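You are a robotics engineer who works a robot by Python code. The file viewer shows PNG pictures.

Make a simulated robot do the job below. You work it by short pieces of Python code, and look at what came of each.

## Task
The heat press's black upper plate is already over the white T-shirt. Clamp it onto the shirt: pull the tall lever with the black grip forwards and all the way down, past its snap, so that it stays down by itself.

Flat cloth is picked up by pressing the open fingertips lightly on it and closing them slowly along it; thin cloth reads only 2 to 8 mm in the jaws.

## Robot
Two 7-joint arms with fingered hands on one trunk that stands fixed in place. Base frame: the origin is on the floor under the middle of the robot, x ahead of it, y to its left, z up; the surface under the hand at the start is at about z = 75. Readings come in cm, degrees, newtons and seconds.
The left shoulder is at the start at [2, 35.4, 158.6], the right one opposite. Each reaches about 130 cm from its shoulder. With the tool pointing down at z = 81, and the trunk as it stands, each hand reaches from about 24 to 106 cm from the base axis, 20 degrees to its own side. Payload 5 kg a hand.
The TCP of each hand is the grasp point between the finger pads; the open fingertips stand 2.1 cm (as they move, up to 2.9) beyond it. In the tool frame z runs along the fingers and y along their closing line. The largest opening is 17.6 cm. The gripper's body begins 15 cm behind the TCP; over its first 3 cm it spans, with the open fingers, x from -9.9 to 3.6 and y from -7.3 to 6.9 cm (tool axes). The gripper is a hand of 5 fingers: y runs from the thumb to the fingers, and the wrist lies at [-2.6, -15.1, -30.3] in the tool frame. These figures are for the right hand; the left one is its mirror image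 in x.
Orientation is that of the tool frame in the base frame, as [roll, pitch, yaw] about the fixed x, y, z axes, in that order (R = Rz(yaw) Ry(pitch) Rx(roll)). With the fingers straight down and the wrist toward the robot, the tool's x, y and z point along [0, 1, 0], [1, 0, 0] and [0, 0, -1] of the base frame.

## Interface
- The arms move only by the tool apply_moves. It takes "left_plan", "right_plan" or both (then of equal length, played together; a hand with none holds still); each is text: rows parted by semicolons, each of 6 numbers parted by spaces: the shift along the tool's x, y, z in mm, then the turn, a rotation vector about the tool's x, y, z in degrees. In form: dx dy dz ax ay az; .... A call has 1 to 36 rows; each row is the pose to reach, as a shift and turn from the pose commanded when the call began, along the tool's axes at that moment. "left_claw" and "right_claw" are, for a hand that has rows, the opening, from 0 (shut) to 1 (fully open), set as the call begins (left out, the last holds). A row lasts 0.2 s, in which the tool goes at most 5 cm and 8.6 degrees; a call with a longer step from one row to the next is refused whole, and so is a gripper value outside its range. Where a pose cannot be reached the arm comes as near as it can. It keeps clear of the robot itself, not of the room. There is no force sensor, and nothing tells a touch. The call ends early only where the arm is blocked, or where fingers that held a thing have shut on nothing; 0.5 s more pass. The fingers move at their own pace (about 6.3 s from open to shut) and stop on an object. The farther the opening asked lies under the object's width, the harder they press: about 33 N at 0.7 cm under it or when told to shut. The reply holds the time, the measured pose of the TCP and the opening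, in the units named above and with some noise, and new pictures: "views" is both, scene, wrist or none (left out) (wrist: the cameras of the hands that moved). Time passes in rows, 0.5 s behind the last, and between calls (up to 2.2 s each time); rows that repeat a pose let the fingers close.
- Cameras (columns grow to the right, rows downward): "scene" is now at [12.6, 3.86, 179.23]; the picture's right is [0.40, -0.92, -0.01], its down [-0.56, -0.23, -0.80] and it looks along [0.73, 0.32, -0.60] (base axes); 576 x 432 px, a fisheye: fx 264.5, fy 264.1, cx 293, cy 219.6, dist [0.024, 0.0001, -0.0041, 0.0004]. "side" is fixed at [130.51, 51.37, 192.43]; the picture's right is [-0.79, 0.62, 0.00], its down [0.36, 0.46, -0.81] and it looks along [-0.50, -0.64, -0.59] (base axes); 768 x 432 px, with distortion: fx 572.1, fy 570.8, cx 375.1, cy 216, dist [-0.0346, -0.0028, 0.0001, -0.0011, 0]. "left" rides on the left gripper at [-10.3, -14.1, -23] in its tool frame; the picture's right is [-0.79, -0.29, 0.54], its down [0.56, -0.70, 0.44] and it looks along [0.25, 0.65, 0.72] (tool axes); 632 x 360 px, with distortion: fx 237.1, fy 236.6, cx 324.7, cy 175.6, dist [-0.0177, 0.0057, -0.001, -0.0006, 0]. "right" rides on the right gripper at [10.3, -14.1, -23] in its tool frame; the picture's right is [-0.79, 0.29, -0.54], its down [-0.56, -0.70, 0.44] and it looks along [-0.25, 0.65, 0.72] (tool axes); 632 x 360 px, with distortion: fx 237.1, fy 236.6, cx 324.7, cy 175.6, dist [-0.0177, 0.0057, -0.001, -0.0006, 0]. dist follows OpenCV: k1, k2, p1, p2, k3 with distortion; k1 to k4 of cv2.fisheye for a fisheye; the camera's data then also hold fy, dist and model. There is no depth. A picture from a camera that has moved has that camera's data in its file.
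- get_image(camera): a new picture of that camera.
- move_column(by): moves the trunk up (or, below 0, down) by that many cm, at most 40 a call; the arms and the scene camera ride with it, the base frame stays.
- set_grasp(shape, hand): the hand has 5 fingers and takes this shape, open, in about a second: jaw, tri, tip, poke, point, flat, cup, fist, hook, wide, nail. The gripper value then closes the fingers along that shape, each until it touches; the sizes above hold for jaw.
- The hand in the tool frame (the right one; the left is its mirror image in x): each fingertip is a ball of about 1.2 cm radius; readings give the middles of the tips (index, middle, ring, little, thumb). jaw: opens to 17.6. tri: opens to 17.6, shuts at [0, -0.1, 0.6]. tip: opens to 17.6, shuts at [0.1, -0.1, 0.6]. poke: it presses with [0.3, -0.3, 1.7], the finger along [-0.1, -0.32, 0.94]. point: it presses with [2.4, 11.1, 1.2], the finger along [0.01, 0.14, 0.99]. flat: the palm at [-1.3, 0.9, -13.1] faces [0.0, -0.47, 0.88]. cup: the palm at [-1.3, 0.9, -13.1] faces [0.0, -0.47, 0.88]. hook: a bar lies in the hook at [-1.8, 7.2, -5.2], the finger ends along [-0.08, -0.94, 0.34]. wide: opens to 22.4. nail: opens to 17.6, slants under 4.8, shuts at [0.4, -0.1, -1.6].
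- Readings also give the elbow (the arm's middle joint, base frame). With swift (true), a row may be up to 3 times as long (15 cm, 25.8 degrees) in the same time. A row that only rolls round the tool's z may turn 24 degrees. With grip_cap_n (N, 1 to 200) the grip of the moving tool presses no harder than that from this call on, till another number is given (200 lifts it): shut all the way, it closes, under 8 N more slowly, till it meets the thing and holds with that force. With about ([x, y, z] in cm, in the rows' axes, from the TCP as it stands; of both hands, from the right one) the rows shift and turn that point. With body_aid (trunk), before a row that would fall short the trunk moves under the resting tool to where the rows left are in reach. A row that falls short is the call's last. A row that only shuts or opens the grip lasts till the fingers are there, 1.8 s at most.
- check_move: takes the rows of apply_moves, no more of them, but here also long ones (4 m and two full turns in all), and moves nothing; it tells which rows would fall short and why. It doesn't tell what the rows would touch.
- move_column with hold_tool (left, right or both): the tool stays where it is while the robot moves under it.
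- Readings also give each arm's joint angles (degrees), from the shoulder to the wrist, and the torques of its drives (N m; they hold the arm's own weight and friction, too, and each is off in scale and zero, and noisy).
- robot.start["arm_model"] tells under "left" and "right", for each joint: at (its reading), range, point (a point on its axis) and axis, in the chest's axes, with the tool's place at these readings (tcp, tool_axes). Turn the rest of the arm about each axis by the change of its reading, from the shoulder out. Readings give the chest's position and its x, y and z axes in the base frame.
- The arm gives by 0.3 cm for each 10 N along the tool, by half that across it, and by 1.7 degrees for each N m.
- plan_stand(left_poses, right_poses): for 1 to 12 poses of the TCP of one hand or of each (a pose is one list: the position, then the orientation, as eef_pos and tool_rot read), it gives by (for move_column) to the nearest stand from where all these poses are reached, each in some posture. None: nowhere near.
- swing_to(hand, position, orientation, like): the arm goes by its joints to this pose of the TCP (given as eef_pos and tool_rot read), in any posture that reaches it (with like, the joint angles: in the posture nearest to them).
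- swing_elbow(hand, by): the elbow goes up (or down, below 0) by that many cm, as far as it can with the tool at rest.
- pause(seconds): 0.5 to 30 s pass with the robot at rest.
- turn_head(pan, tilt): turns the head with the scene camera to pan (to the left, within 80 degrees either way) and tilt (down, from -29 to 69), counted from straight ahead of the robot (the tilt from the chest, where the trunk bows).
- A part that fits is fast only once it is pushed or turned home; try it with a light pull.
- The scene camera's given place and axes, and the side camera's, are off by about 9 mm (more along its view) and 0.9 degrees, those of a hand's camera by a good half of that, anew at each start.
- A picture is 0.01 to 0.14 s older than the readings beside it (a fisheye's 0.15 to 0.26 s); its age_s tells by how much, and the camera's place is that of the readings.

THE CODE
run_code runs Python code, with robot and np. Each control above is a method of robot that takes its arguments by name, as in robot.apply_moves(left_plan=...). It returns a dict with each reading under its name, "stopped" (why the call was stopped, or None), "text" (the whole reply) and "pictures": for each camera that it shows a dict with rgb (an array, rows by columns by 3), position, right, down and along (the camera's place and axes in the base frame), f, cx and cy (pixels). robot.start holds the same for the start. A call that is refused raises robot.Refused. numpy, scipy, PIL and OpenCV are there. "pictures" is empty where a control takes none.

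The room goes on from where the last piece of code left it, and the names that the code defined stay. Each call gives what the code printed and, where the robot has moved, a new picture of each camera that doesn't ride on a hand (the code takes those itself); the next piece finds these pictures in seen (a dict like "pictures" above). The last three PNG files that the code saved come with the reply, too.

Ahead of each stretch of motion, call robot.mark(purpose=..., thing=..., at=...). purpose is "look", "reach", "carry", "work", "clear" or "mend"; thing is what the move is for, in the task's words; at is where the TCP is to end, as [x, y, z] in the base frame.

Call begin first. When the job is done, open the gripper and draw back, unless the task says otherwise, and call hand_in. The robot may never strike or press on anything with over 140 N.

Request:
begin()

```text
The code runs in /workdir/runs/start0.
time: 0.0
left_eef_pos: [80.7, 40.17, 144.65]
left_tool_rot: [-179.9, -0.1, 89.9]
left_opening: 17.56
left_shape: jaw
left_fingertips: [[-1.1, 9.97, 0.69], [1.91, 9.95, 0.67], [4.81, 10.12, 0.04], [7.52, 9.79, -3.2], [0.04, -10.07, 0.49]]
left_joint angles: [80.3, 52.2, -56.0, 105.8, 62.3, -91.3, 44.7]
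left_joint torques: [54.25, 3.47, 38.59, 1.79, -3.93, 3.74, -0.06]
left_elbow: [35.02, 72.81, 154.85]
right_eef_pos: [86.58, -37.83, 150.72]
right_tool_rot: [-180.0, 0.0, 89.9]
right_opening: 17.56
right_shape: jaw
right_fingertips: [[1.16, 9.98, 0.55], [-1.8, 10.0, 0.65], [-4.8, 10.16, -0.07], [-7.55, 9.84, -3.16], [0.03, -10.13, 0.4]]
right_joint angles: [109.2, 48.6, -89.8, 93.8, 76.5, -77.2, 46.7]
right_joint torques: [59.35, -4.46, 36.37, -7.51, -3.15, 3.82, -0.79]
right_elbow: [35.89, -70.57, 170.53]
trunk travel left (down, up): [-74.4, 5.7]
chest position: [2.33, 0.08, 158.51]
chest axes: [[0.9999, -0.0002, -0.0153], [0.0002, 1.0, 0.0], [0.0153, 0.0, 0.9999]]
head pan, tilt: [23.3, 36.4]
at 0 s; pictures: scene, side
```

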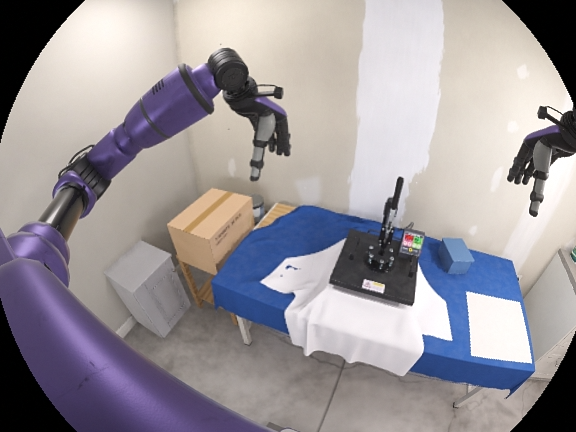

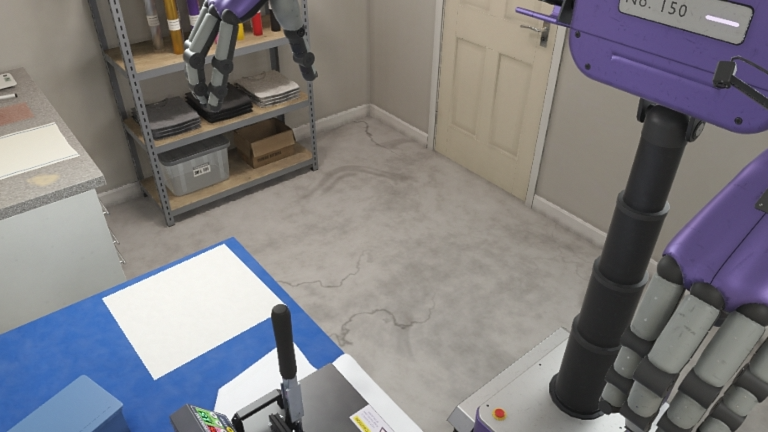

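```python
import cv2, json
from PIL import Image
print(robot.start.keys())
print(json.dumps(robot.start['arm_model'],default=str))
P={}
for c in ['scene','side','left','right']:
    r=robot.get_image(camera=c)
    p=r['pictures'][c]; P[c]=p
    print(c,{k:v for k,v in p.items() if k!='rgb'})
def crop(p,box,s,name):
    im=Image.fromarray(np.array(p['rgb']).astype(np.uint8)).crop(box)
    im=im.resize((im.width*s,im.height*s),Image.BICUBIC); im.save(name)
crop(P['scene'],(320,160,460,320),6,'a.png')
crop(P['left'],(0,0,632,360),2,'b.png')
crop(P['right'],(0,0,632,360),2,'c.png')
```

```text
dict_keys(['stopped', 'text', 'time', 'left_eef_pos', 'left_tool_rot', 'left_opening', 'left_shape', 'left_fingertips', 'left_joint angles', 'left_joint torques', 'left_elbow', 'right_eef_pos', 'right_tool_rot', 'right_opening', 'right_shape', 'right_fingertips', 'right_joint angles', 'right_joint torques', 'right_elbow', 'trunk travel left (down, up)', 'chest position', 'chest axes', 'head pan, tilt', 'pictures', 'arm_model'])
{"left": {"at": [80.33, 52.2, -56.03, 105.82, 62.33, -91.33, 44.72], "range": [[-66.0, 170.0], [-23.0, 147.0], [-147.0, 147.0], [2.0, 144.0], [-164.0, 164.0], [-115.0, 115.0], [-172.0, 172.0]], "point": [[-0.32, 26.83, 0.04], [-0.32, 35.41, 0.04], [8.75, 47.24, -1.37], [32.61, 72.98, -3.0], [43.46, 64.88, 3.9], [60.39, 42.81, 18.32], [63.83, 42.82, 14.02]], "axis": [[0.0, -1.0, 0.0], [0.1536, 0.0, 0.9881], [-0.6056, -0.7902, 0.0941], [0.3089, -0.3424, -0.8873], [-0.5405, 0.7044, -0.4601], [-0.5496, -0.7097, -0.4409], [-0.6243, -0.0018, 0.7812]], "slides": [false, false, false, false, false, false, false], "tcp": [76.32, 40.25, -11.51], "tool_axes": [[-0.0002, 1.0, 0.0021], [0.9996, 0.0001, 0.0285], [0.0285, 0.0021, -0.9996]]}, "right": {"at": [109.21, 48.64, -89.8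, 93.81, 76.5, -77.23, 46.72], "range": [[-66.0, 170.0], [-23.0, 147.0], [-147.0, 147.0], [2.0, 144.0], [-164.0, 164.0], [-115.0, 115.0], [-172.0, 172.0]], "point": [[-0.32, -26.85, 0.03], [-0.32, -35.42, 0.03], [8.98, -46.66, 3.42], [33.26, -70.46, 12.29], [45.45, -62.6, 16.8], [66.17, -40.38, 24.48], [69.61, -40.38, 20.18]], "axis": [[0.0, -1.0, 0.0], [0.3427, 0.0, -0.9394], [0.6207, -0.7506, 0.2264], [-0.3452, -0.0024, 0.9385], [0.6611, 0.7092, 0.245], [0.5672, -0.6861, 0.4556], [0.6252, -0.0014, -0.7804]], "slides": [false, false, false, false, false, false, false], "tcp": [82.14, -37.79, -5.33], "tool_axes": [[0.0015, 1.0, -0.0006], [0.9996, -0.0015, 0.0296], [0.0296, -0.0006, -0.9996]]}}
scene {'position': array([ 12.6 ,   3.86, 179.23]), 'right': array([ 0.3953, -0.9185, -0.0057]), 'down': array([-0.5572, -0.2348, -0.7965]), 'along': array([ 0.7303,  0.3181, -0.6046]), 'f': 264.5, 'cx': 293.0, 'cy': 219.6, 'fy': 264.1, 'dist': array([ 0.024 ,  0.0001, -0.0041,  0.0004]), 'model': 'fisheye', 'age_s': 0.249}
side {'position': array([130.51,  51.37, 192.43]), 'right': array([-0.7883,  0.6153,  0.    ]), 'down': array([ 0.3623,  0.4642, -0.8083]), 'along': array([-0.4973, -0.6371, -0.5888]), 'f': 572.1, 'cx': 375.1, 'cy': 216.0, 'fy': 570.8, 'dist': array([-0.0346, -0.0028,  0.0001, -0.0011,  0.    ]), 'model': 'radial', 'age_s': 0.108}
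left {'position': array([ 66.35,  29.93, 167.58]), 'right': array([-0.2868, -0.7903, -0.5415]), 'down': array([-0.7038,  0.5573, -0.4406]), 'along': array([ 0.6499,  0.2548, -0.716 ]), 'f': 237.1, 'cx': 324.7, 'cy': 175.6, 'fy': 236.6, 'dist': array([-0.0177,  0.0057, -0.001 , -0.0006,  0.    ]), 'model': 'radial', 'age_s': 0.092}
right {'position': array([ 72.48, -27.43, 173.68]), 'right': array([ 0.2848, -0.7927,  0.539 ]), 'down': array([-0.7048, -0.5542, -0.4428]), 'along': array([ 0.6497, -0.2538, -0.7165]), 'f': 237.1, 'cx': 324.7, 'cy': 175.6, 'fy': 236.6, 'dist': array([-0.0177,  0.0057, -0.001 , -0.0006,  0.    ]), 'model': 'radial', 'age_s': 0.102}
at 0 s; pictures: a.png, b.png, c.png
```

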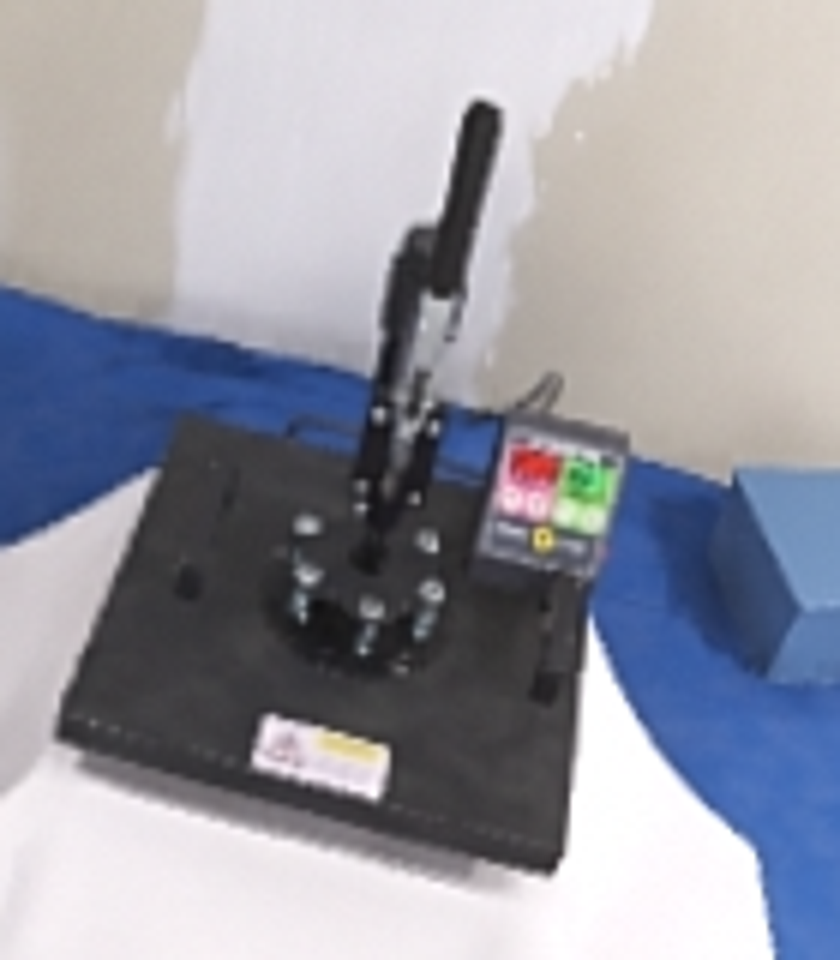

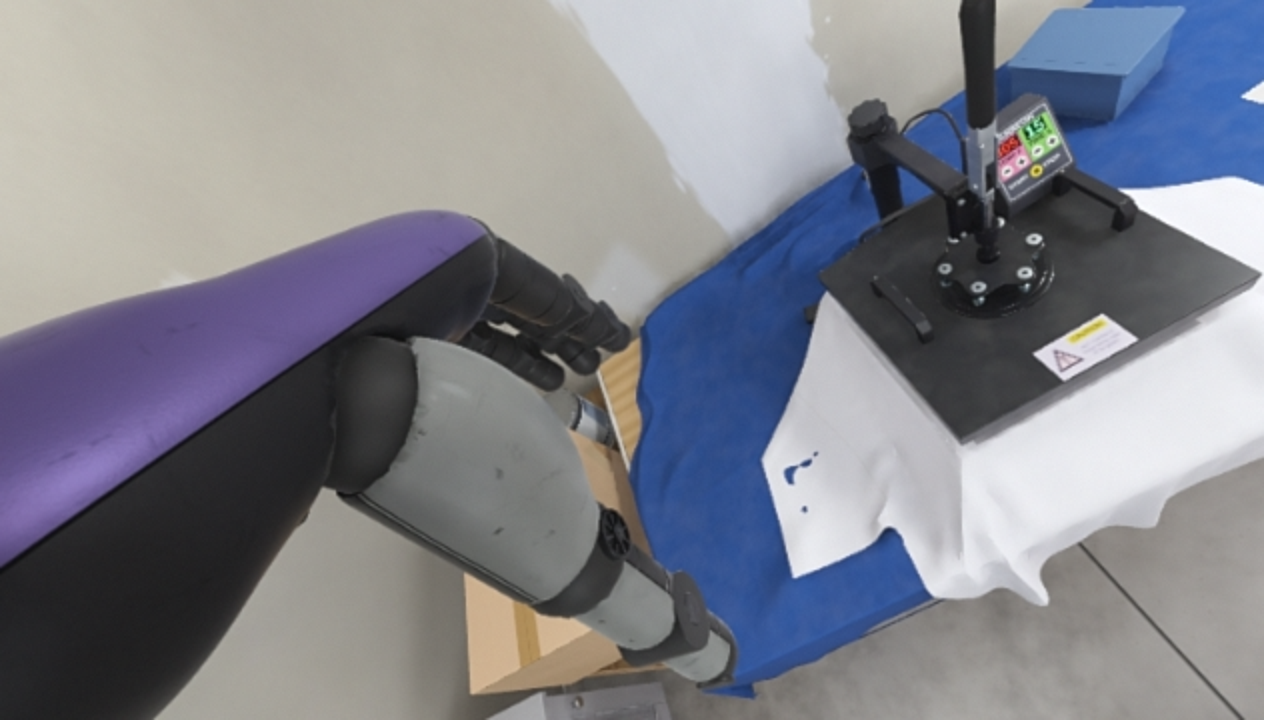

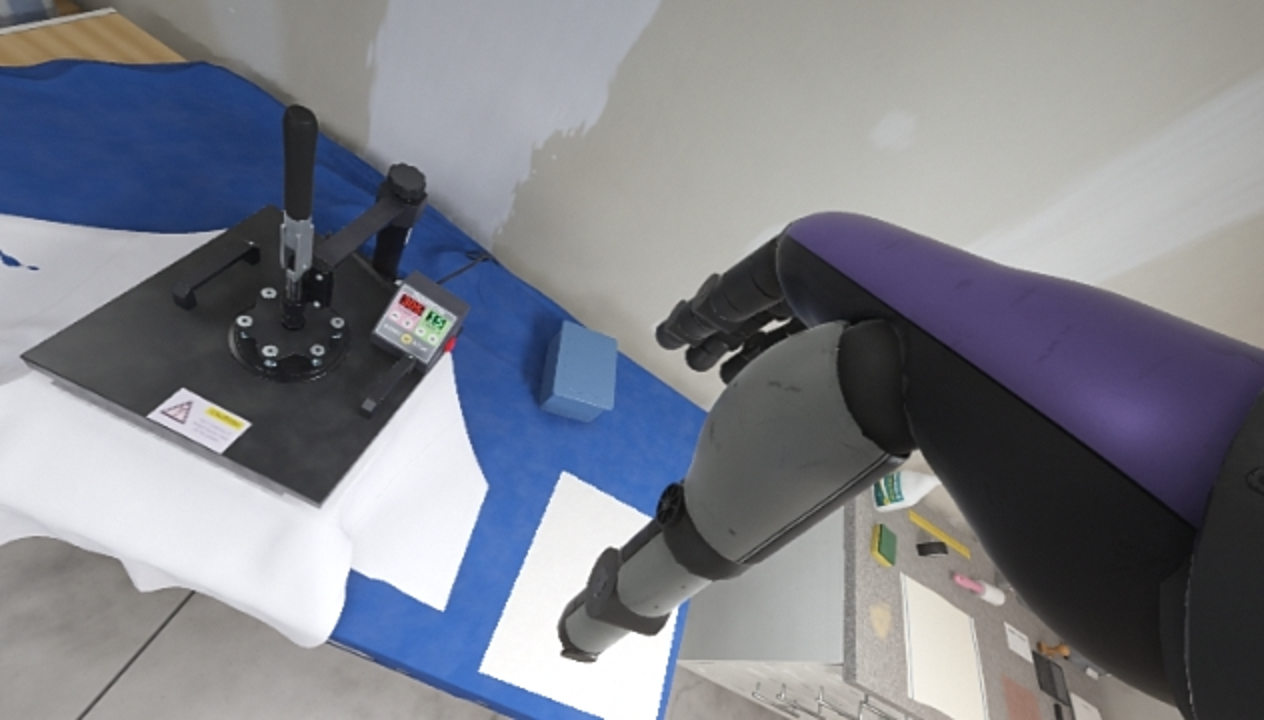

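```python
def avg(c,n=8):
    ims=[]
    for i in range(n):
        p=robot.get_image(camera=c)['pictures'][c]; ims.append(np.array(p['rgb']).astype(float))
    p=dict(p); p['rgb']=np.mean(ims,0); return p
for c in P: P[c]=avg(c)
def crop(p,box,s,name,g=0.6):
    a=np.array(p['rgb']).astype(float); a=255*(a/255)**g
    im=Image.fromarray(a.astype(np.uint8)).crop(box)
    im=im.resize((im.width*s,im.height*s),Image.BICUBIC); im.save(name)
crop(P['side'],(200,292,360,432),7,'a.png')
crop(P['left'],(420,0,560,160),7,'b.png')
crop(P['right'],(100,45,230,195),7,'c.png')
```

```text
at 0 s; pictures: a.png, b.png, c.png
```

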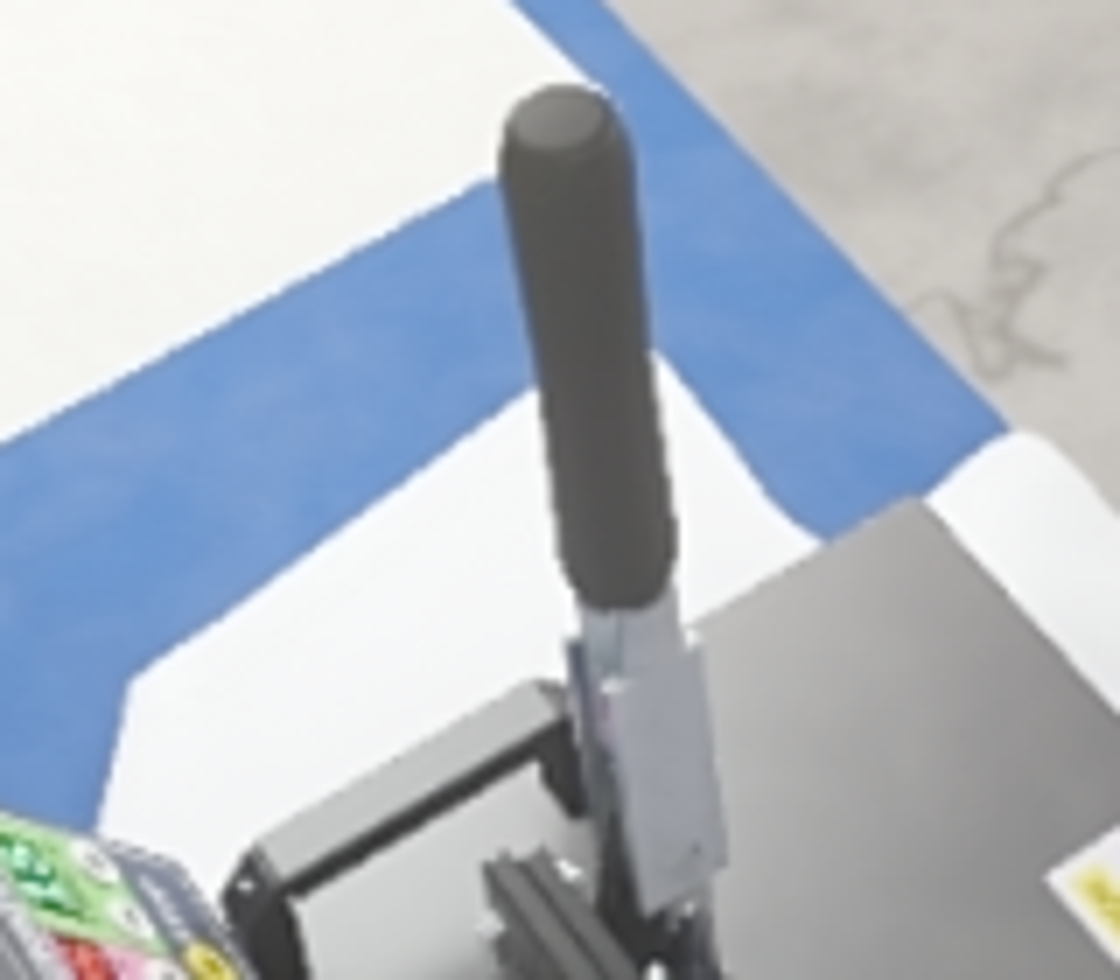

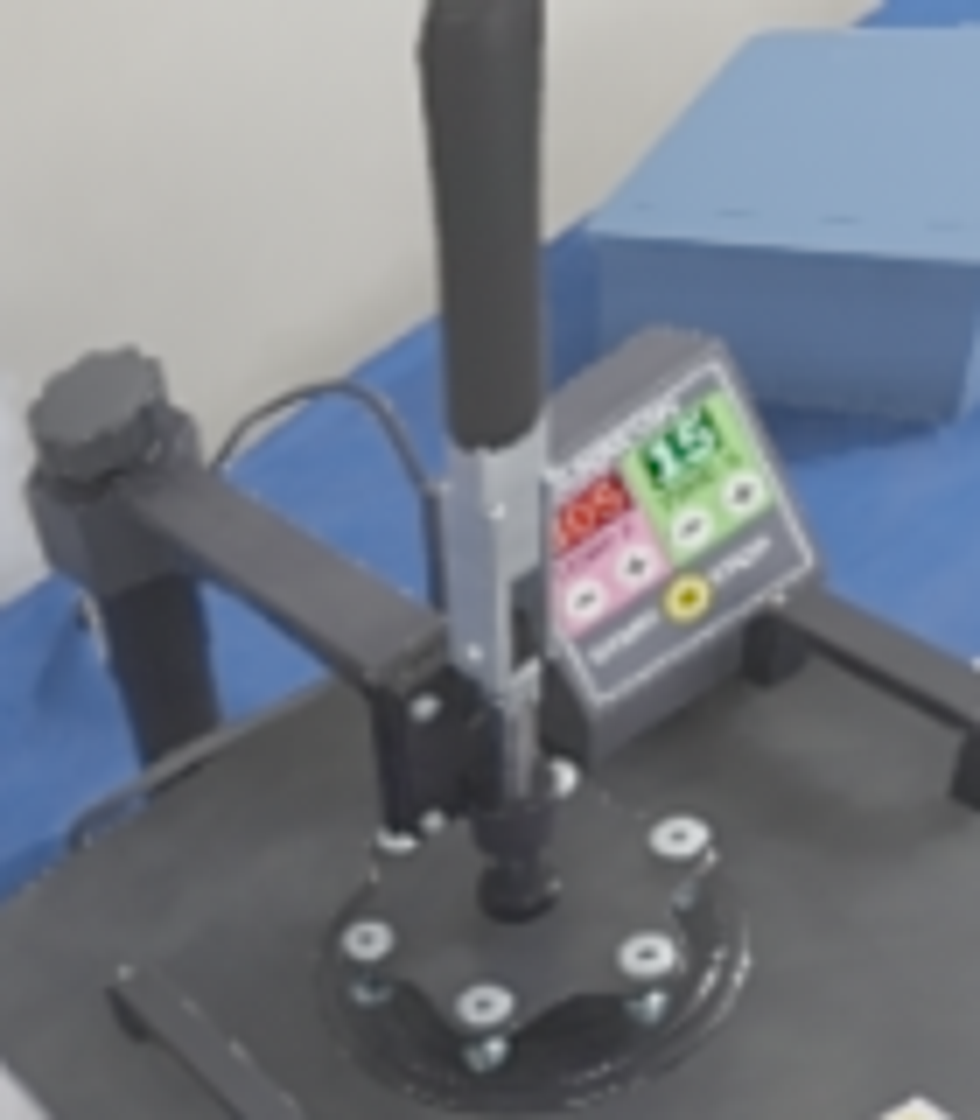

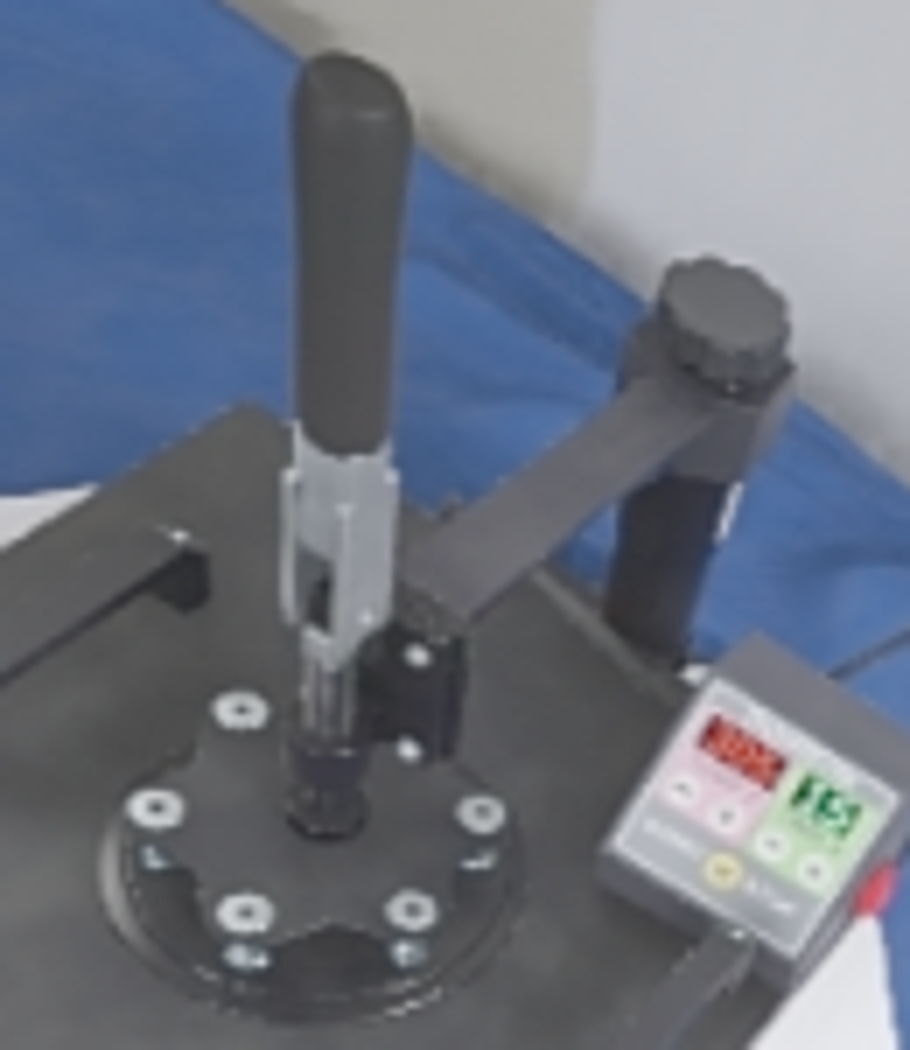

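```python
from scipy.spatial.transform import Rotation as Rot
def KD(p):
    K=np.array([[p['f'],0,p['cx']],[0,p.get('fy',p['f']),p['cy']],[0,0,1.]]); return K,np.array(p['dist'],float)
def Rc(p):
    M=np.array([p['right'],p['down'],p['along']]).T
    u,s,vt=np.linalg.svd(M); return u@vt
def ray(p,uv):
    K,D=KD(p); x=np.array([[uv]],float)
    n=(cv2.fisheye.undistortPoints(x,K,D) if p['model']=='fisheye' else cv2.undistortPoints(x,K,D))[0,0]
    d=Rc(p)@np.array([n[0],n[1],1]); return np.array(p['position'],float),d/np.linalg.norm(d)
def proj(p,X):
    X=np.atleast_2d(np.array(X,float)); K,D=KD(p); Xc=(X-p['position'])@Rc(p)
    z=np.zeros(3)
    if p['model']=='fisheye': uv=cv2.fisheye.projectPoints(Xc[None],z,z,K,D)[0]
    else: uv=cv2.projectPoints(Xc,z,z,K,D)[0]
    return uv.reshape(-1,2)
def tri(obs):
    A=np.zeros((3,3));b=np.zeros(3)
    for p,uv in obs:
        o,d=ray(p,uv);M=np.eye(3)-np.outer(d,d);A+=M;b+=M@o
    X=np.linalg.solve(A,b)
    return X,[np.round(proj(p,X)[0]-uv,1).tolist() for p,uv in obs]
def cc(x0,y0,s): return lambda X,Y:np.array([x0+(X+.5)/s-.5,y0+(Y+.5)/s-.5])
S=cc(200,292,7);L=cc(420,0,7);R=cc(100,45,7);C=cc(320,160,6);F=cc(0,0,2)
pts={
'top':{'side':S(558,118),'right':R(348,85),'scene':C(484,108)},
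'gripbot':{'side':S(622,580),'right':R(345,430),'left':L(495,425),'scene':C(446,288)},
'FR':{'side':S(918,497),'right':F(320,501),'left':F(1260,272),'scene':C(560,853)},
'FL':{'right':F(21,355),'left':F(961,438),'scene':C(58,720)},
'BL':{'right':R(250,402),'left':F(820,272),'scene':C(185,413)},
'knob':{'right':R(724,305),'left':L(97,395),'scene':C(422,235)},
'boltF':{'right':R(246,912),'left':L(646,954),'scene':C(371,607)},
'boltFL':{'right':R(156,807),'left':L(484,1004),'scene':C(308,573)},
'boltBL':{'right':R(241,709),'left':L(367,939),'scene':C(307,524)},
'boltFR':{'right':R(411,909),'left':L(679,836),'scene':C(431,591)},
'yellow':{'right':R(722,871),'left':L(687,597),'scene':C(543,539),'side':S(208,968)},
'plunger':{'right':R(326,815),'left':L(519,893),'scene':C(368,560)},
}
for k,v in pts.items():
    X,e=tri([(P[c],uv) for c,uv in v.items()]); print(k,X.round(1),e)
```

```text
top [106.4  -0.5 135.2] [[1.9, 4.6], [-2.6, -0.8], [2.3, -0.8]]
gripbot [106.8  -0.4 121.4] [[-0.2, 4.4], [-1.3, -1.8], [4.2, 1.5], [1.2, -1.4]]
FR [ 87.5 -19.1  91.5] [[1.3, 4.1], [0.2, 0.0], [4.6, 3.0], [2.1, -2.3]]
FL [87.9 19.2 89.4] [[2.5, 0.3], [0.5, 2.9], [0.6, -1.2]]
BL [126.3  18.9  90. ] [[1.5, -1.5], [1.4, 3.3], [0.8, -1.1]]
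knob [131.7   0.8 110.5] [[-0.5, -3.0], [0.3, 4.9], [2.4, -0.6]]
boltF [101.6  -1.1  95.6] [[1.2, -1.3], [1.0, 3.1], [0.9, -0.8]]
boltFL [103.6   4.3  95.5] [[1.3, -1.2], [1.0, 2.9], [0.8, -0.8]]
boltBL [109.3   5.4  95.4] [[1.2, -1.3], [1.0, 3.1], [0.8, -0.9]]
boltFR [105.2  -5.4  95.6] [[1.1, -1.2], [1.0, 3.5], [1.0, -1.0]]
yellow [113.8 -13.8  96.8] [[0.2, -1.4], [4.4, 2.0], [1.5, -1.8], [1.4, 4.9]]
plunger [ 1.072e+02 -1.000e-01  9.520e+01] [[1.2, -1.4], [1.1, 3.3], [0.9, -0.9]]
at 0 s; pictures: none, as the robot has not moved
```

```python
np.set_printoptions(suppress=True,precision=2)
from scipy.optimize import least_squares
cams=['scene','side','left','right']
def adj(p,d):
    q=dict(p); Rm=Rc(p)@Rot.from_rotvec(np.radians(d[3:])).as_matrix()
    q['position']=np.array(p['position'])+Rc(p)@d[:3]; q['right'],q['down'],q['along']=Rm.T; return q
names=list(pts)
X0=np.array([tri([(P[c],uv) for c,uv in pts[k].items()])[0] for k in names])
def res(x):
    D=x[:24].reshape(4,6);X=x[24:].reshape(-1,3);r=[]
    Q={c:adj(P[c],D[i]) for i,c in enumerate(cams)}
    for k,Xk in zip(names,X):
        w=1/0.8 if k in('top','gripbot','knob','plunger') else 1/0.35
        for c,uv in pts[k].items(): r+=list((proj(Q[c],Xk)[0]-uv)*w)
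    for i,c in enumerate(cams):
        s=1 if i<2 else .55
        r+=list(D[i]/(np.array([.5,.5,.8,.55,.55,.55])*s))
    return np.array(r)
sol=least_squares(res,np.r_[np.zeros(24),X0.ravel()])
DD={c:sol.x[6*i:6*i+6] for i,c in enumerate(cams)};print(DD,sol.cost)
Q={c:adj(P[c],DD[c]) for c in cams}
for k,v in pts.items():
    X,e=tri([(Q[c],uv) for c,uv in v.items()]); print(k,X.round(1),e)
crop(P['side'],(255,372,325,432),16,'a.png',.5)
crop(P['left'],(465,58,525,138),14,'b.png',.5)
crop(P['right'],(125,100,180,170),16,'c.png',.5)
```

```text
{'scene': array([ 0.1 , -0.29,  0.22,  0.4 ,  0.17,  0.16]), 'side': array([-0.09,  0.21, -0.58, -0.45,  0.07, -0.49]), 'left': array([ 0.29,  0.1 ,  0.47, -0.26,  0.24,  0.41]), 'right': array([ 0.07, -0.08, -0.78,  0.53,  0.1 , -0.11])} 23.30979741553202
top [107.    0.  135.4] [[0.2, 0.3], [-0.1, -0.0], [0.1, -0.1]]
gripbot [107.    0.  121.3] [[-0.7, -0.7], [-0.2, 0.2], [-0.1, -1.0], [-0.6, 0.4]]
FR [ 87.7 -18.7  91.1] [[0.2, 0.3], [-0.2, 0.4], [-0.6, 0.5], [0.5, -0.3]]
FL [87.5 19.2 91. ] [[0.5, 0.6], [0.0, 0.2], [-0.2, -0.4]]
BL [125.1  18.8  91.8] [[0.3, -0.2], [0.3, 0.4], [-0.0, -0.2]]
knob [130.7   1.  111.5] [[-1.2, -1.1], [-1.1, 0.9], [1.5, 0.5]]
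boltF [101.1  -0.8  96.7] [[-0.1, -0.3], [0.2, -0.3], [-0.1, 0.3]]
boltFL [103.    4.5  96.8] [[-0.1, -0.2], [0.2, -0.4], [-0.2, 0.2]]
boltBL [108.6   5.6  96.7] [[-0.0, -0.1], [0.1, -0.2], [-0.1, 0.1]]
boltFR [104.7  -5.1  96.6] [[-0.0, -0.1], [0.0, -0.0], [0.0, 0.1]]
yellow [114.2 -13.4  96.5] [[0.1, -0.1], [0.3, -0.1], [-0.1, -0.0], [-0.1, 0.1]]
plunger [106.6   0.2  96.4] [[-0.0, -0.3], [0.1, -0.1], [-0.0, 0.2]]
at 0 s; pictures: a.png, b.png, c.png
```

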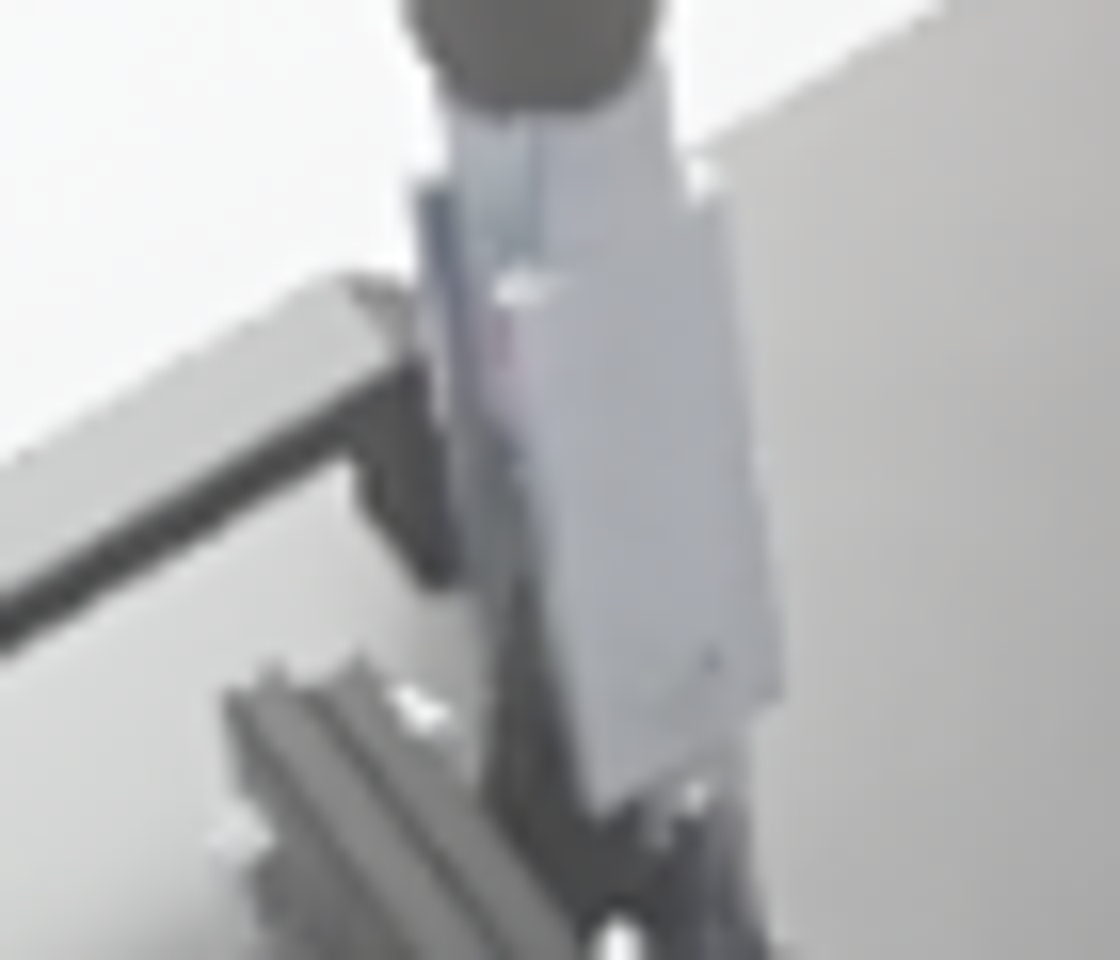

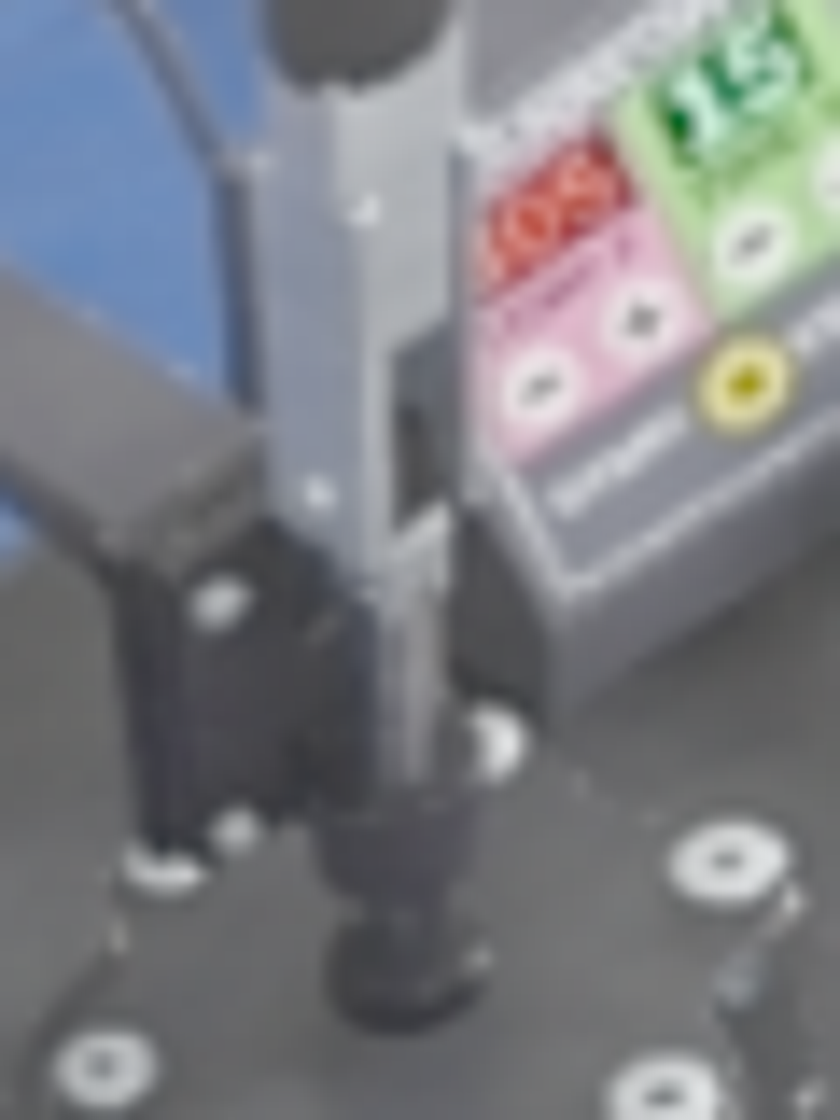

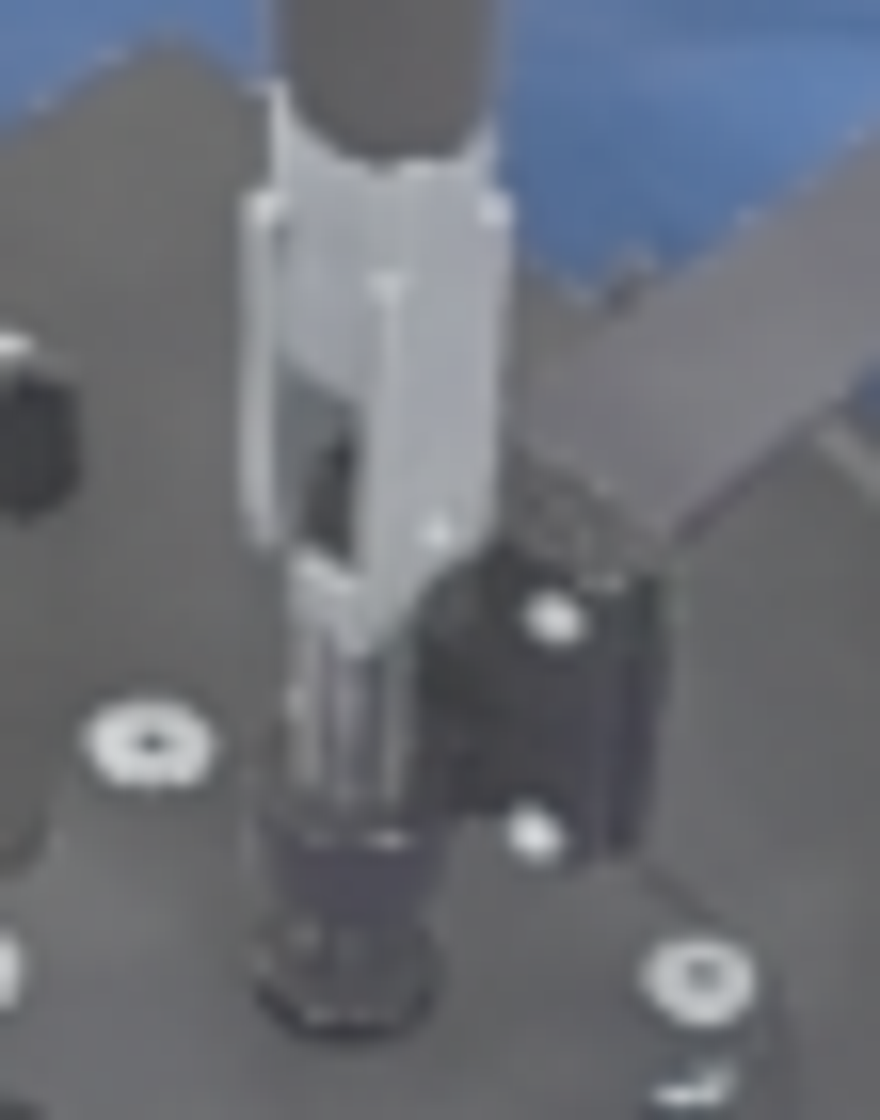

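```python
S2=cc(255,372,16);L2=cc(465,58,14);R2=cc(125,100,16)
def onp(p,uv,ax,v):
    o,d=ray(p,uv);return o+d*(v-o[ax])/d[ax]
for c,uv,ys in [('side',S2(708,660),1),('left',L2(318,492),1),('right',R2(437,530),-1)]:
    print(c,onp(Q[c],uv,0,106.9),[onp(Q[c],uv,1,ys*y) for y in(1.2,1.6,2.0)])
for nm,uv in [('cheek top back',S2(510,285)),('cheek top front',S2(725,190)),('bot back',S2(595,815)),('bot front',S2(782,700))]:
    print(nm,onp(Q['side'],uv,1,1.5))
def rect(p,y,xr=(95,120),zr=(92,138),s=20,g=.55):
    xs=np.arange(xr[0],xr[1],1/s);zs=np.arange(zr[1],zr[0],-1/s)
    XX,ZZ=np.meshgrid(xs,zs);uv=proj(p,np.c_[XX.ravel(),np.full(XX.size,y),ZZ.ravel()]).astype(np.float32)
    a=(255*(np.array(p['rgb'])/255)**g).astype(np.uint8)
    im=cv2.remap(a,uv[:,0].reshape(XX.shape),uv[:,1].reshape(XX.shape),cv2.INTER_CUBIC)
    for z in range(int(zr[0]),int(zr[1])):
        v=int((zr[1]-z)*s); cv2.line(im,(0,v),(14 if z%5 else 30,v),(255,0,0),1)
        if z%5==0: cv2.putText(im,str(z),(32,v+4),0,.45,(255,0,0))
    for x in range(int(xr[0]),int(xr[1])):
        u=int((x-xr[0])*s); cv2.line(im,(u,0),(u,10 if x%5 else 20),(255,0,0),1)
        if x%5==0: cv2.putText(im,str(x),(u-10,34),0,.45,(255,0,0))
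    return im
Image.fromarray(np.hstack([rect(Q['side'],1.5),rect(Q['left'],1.5),rect(Q['right'],-1.5)])).save('a.png')
crop(P['scene'],(365,170,415,265),11,'b.png',.5)
```

```text
side [106.9    1.89 113.34] [array([106.57,   1.2 , 112.24]), array([106.76,   1.6 , 112.88]), array([106.95,   2.  , 113.51])]
left [106.9    1.25 111.91] [array([106.98,   1.2 , 111.81]), array([106.41,   1.6 , 112.58]), array([105.85,   2.  , 113.35])]
right [106.9   -1.03 112.05] [array([106.68,  -1.2 , 112.45]), array([106.15,  -1.6 , 113.4 ]), array([105.62,  -2.  , 114.35])]
cheek top back [108.27   1.5  120.08]
cheek top front [105.93   1.5  119.65]
bot back [108.15   1.5  111.36]
bot front [105.95   1.5  111.36]
at 0 s; pictures: a.png, b.png
```

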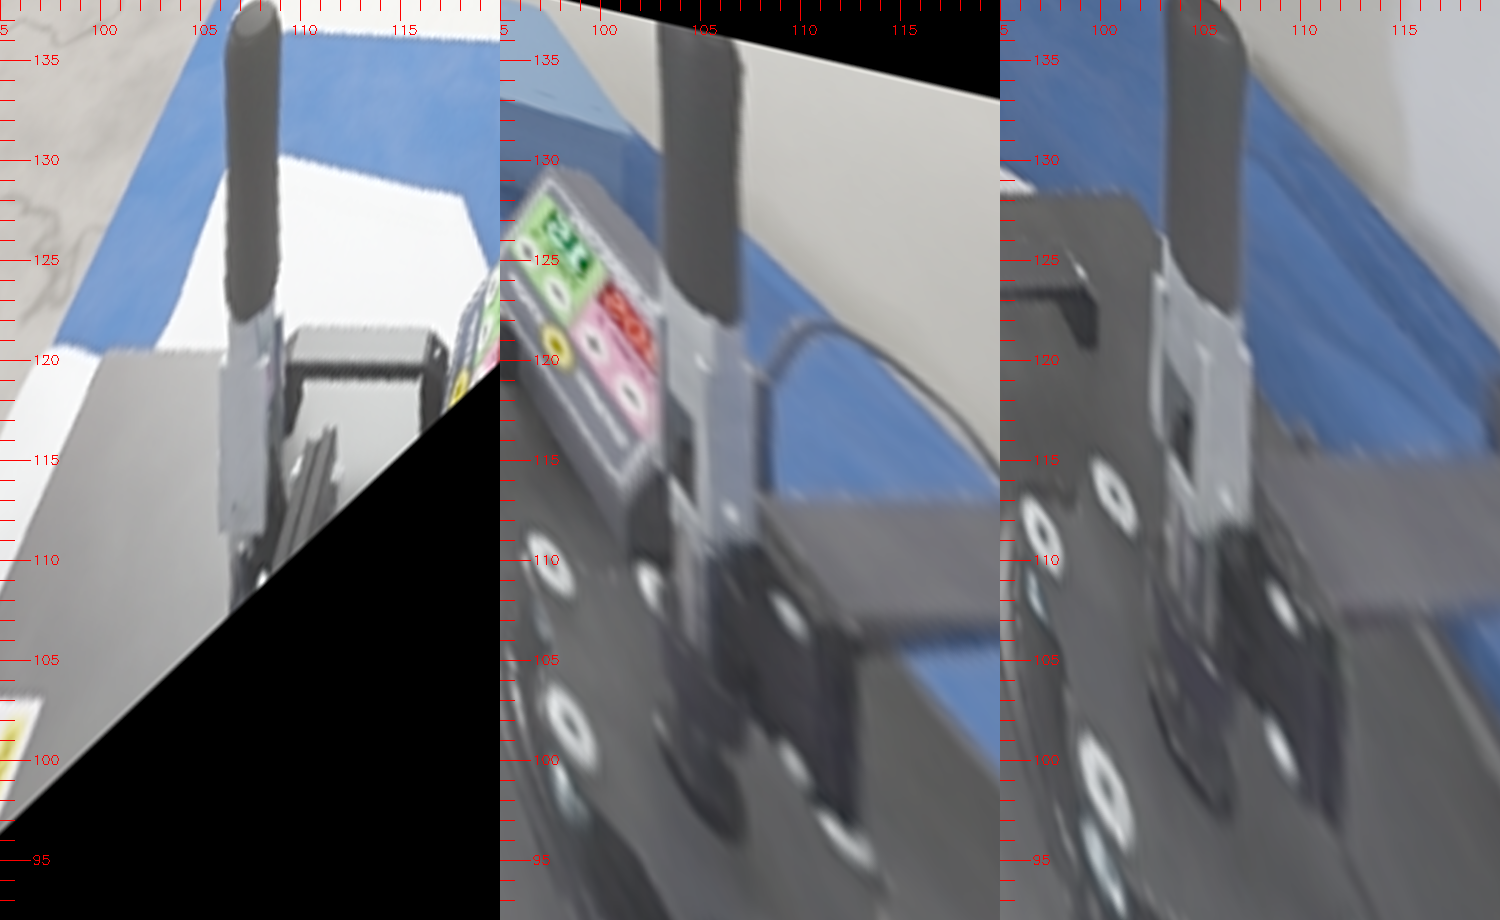

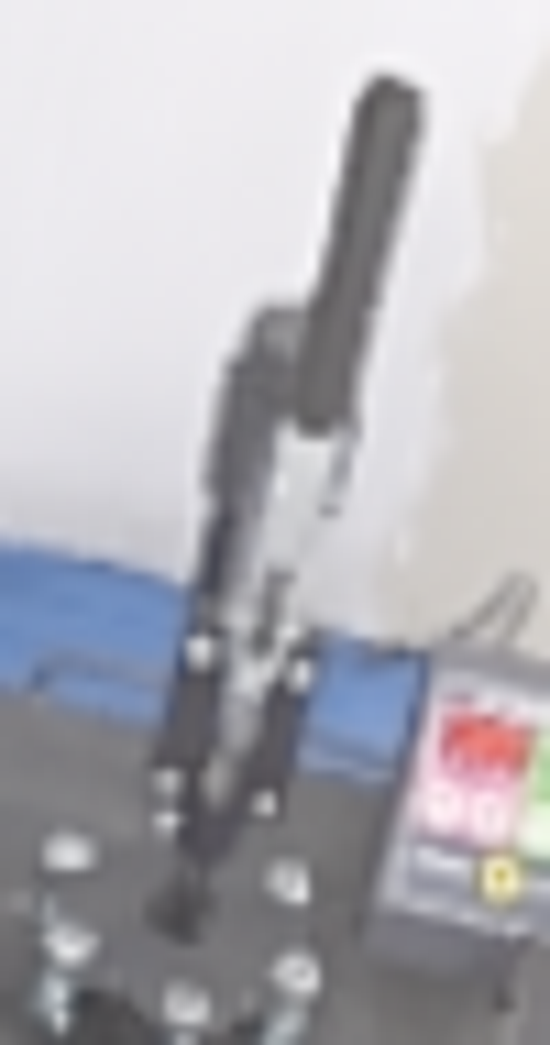

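```python
PIV=np.array([106.8,0.05,112.5]); BAR=np.array([-1.8,7.2,-5.2])
def pose(th,ph,r=18.0,back=0,lat=0):
    t,f=np.radians([th,ph]);a=np.array([-np.sin(t),0,np.cos(t)]);m=np.array([-np.cos(t),0,-np.sin(t)]);Y=np.array([0,1.,0])
    Rm=np.array([a,-np.sin(f)*m+np.cos(f)*Y,np.cos(f)*m+np.sin(f)*Y]).T
    return PIV+r*a-back*m+lat*Y-Rm@BAR,Rm
def p6(T): return list(np.round(T[0],2))+list(np.round(Rot.from_matrix(T[1]).as_euler('xyz',degrees=True),2))
for ph0,ph1 in [(90,70),(80,70),(75,75),(90,60)]:
    Ts=[pose(0,ph0,back=4)]+[pose(th,ph0+(ph1-ph0)*min(1,th/60)) for th in (0,20,40,60,80,95,110)]
    r=robot.plan_stand(right_poses=[[float(v) for v in p6(T)] for T in Ts]); print(ph0,ph1,r['text'])
    print([ (T[0]+T[1]@np.array([-2.6,-15.1,-30.3])).round(0).tolist() for T in Ts])
```

```text
solution.py:74: UserWarning: Gimbal lock detected. Setting third angle to zero since it is not possible to uniquely determine all angles.
90 70 by: -70.0
[[88.0, -25.0, 130.0], [84.0, -25.0, 130.0], [83.0, -27.0, 122.0], [84.0, -30.0, 115.0], [86.0, -31.0, 110.0], [88.0, -31.0, 103.0], [91.0, -31.0, 99.0], [95.0, -31.0, 95.0]]
80 70 by: -70.0
[[93.0, -29.0, 130.0], [89.0, -29.0, 130.0], [86.0, -30.0, 123.0], [85.0, -30.0, 117.0], [86.0, -31.0, 110.0], [88.0, -31.0, 103.0], [91.0, -31.0, 99.0], [95.0, -31.0, 95.0]]
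75 75 by: None
[[96.0, -30.0, 130.0], [92.0, -30.0, 130.0], [87.0, -30.0, 124.0], [84.0, -30.0, 116.0], [84.0, -30.0, 108.0], [87.0, -30.0, 101.0], [91.0, -30.0, 96.0], [96.0, -30.0, 92.0]]
90 60 by: -60.0
[[88.0, -25.0, 130.0], [84.0, -25.0, 130.0], [84.0, -29.0, 123.0], [86.0, -31.0, 118.0], [89.0, -33.0, 115.0], [89.0, -33.0, 109.0], [90.0, -33.0, 104.0], [93.0, -33.0, 100.0]]
at 0 s; pictures: scene, side
```

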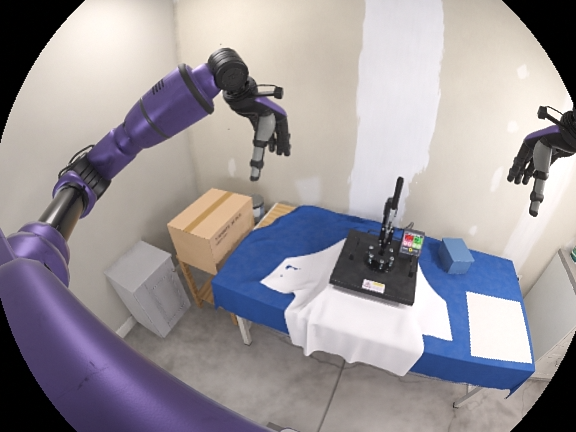

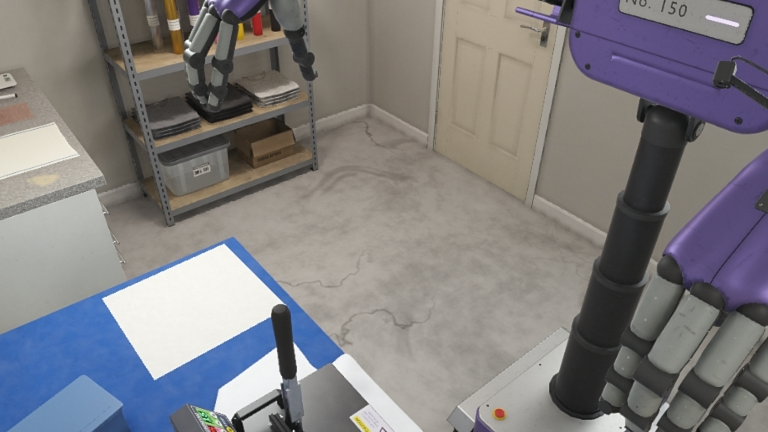

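```python
import warnings; warnings.filterwarnings('ignore')
AM=robot.start['arm_model']['right']
CH=np.array(robot.start['chest position']);CA=np.array(robot.start['chest axes']).T
def fk(q,ch=None,ca=None,AM=AM):
    ch=CH if ch is None else ch; ca=CA if ca is None else ca
    Rm=np.eye(3);t=np.zeros(3);J=[];A=[]
    for i in range(7):
        p=np.array(AM['point'][i]);a=np.array(AM['axis'][i]);a=a/np.linalg.norm(a)
        J.append(ch+ca@(Rm@p+t));A.append(ca@Rm@a)
        Ri=Rot.from_rotvec(a*np.radians(q[i]-AM['at'][i])).as_matrix()
        t=t+Rm@(p-Ri@p);Rm=Rm@Ri
    return ch+ca@(Rm@np.array(AM['tcp'])+t),ca@Rm@np.array(AM['tool_axes']).T,np.array(J),np.array(A)
q0=np.array(robot.start['right_joint angles']);print(fk(q0))
for ph in (110,90,70,50,30):
    print(ph,[(th,robot.plan_stand(right_poses=[[float(v) for v in p6(pose(th,ph))]])['text']) for th in (0,30,60,80,90,100,110)])
```

```text
(array([ 84.39, -37.67, 151.92]), array([[ 0.  ,  1.  ,  0.01],
       [ 1.  , -0.  , -0.  ],
       [-0.  ,  0.01, -1.  ]]), array([[  2.01, -26.77, 158.54],
       [  2.  , -35.34, 158.54],
       [ 11.36, -46.57, 161.79],
       [ 35.79, -70.36, 170.29],
       [ 48.04, -62.5 , 174.61],
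       [ 68.87, -40.27, 181.97],
       [ 72.25, -40.27, 177.61]]), array([[-0.  , -1.  ,  0.  ],
       [ 0.33, -0.  , -0.94],
       [ 0.62, -0.75,  0.22],
       [-0.33, -0.  ,  0.94],
       [ 0.66,  0.71,  0.23],
       [ 0.57, -0.69,  0.45],
       [ 0.61, -0.  , -0.79]]))
110 [(0, 'by: -30.0'), (30, 'by: -20.0'), (60, 'by: -50.0'), (80, 'by: -70.0'), (90, 'by: -70.0'), (100, 'by: -70.0'), (110, 'by: -70.0')]
90 [(0, 'by: -30.0'), (30, 'by: -30.0'), (60, 'by: -50.0'), (80, 'by: -60.0'), (90, 'by: -70.0'), (100, 'by: -70.0'), (110, 'by: -70.0')]
70 [(0, 'by: -30.0'), (30, 'by: -50.0'), (60, 'by: -60.0'), (80, 'by: -70.0'), (90, 'by: -70.0'), (100, 'by: -70.0'), (110, 'by: -70.0')]
50 [(0, 'by: None'), (30, 'by: None'), (60, 'by: -50.0'), (80, 'by: -60.0'), (90, 'by: -60.0'), (100, 'by: -70.0'), (110, 'by: -70.0')]
30 [(0, 'by: None'), (30, 'by: None'), (60, 'by: None'), (80, 'by: -40.0'), (90, 'by: -40.0'), (100, 'by: -50.0'), (110, 'by: -60.0')]
at 0 s; pictures: scene, side
```

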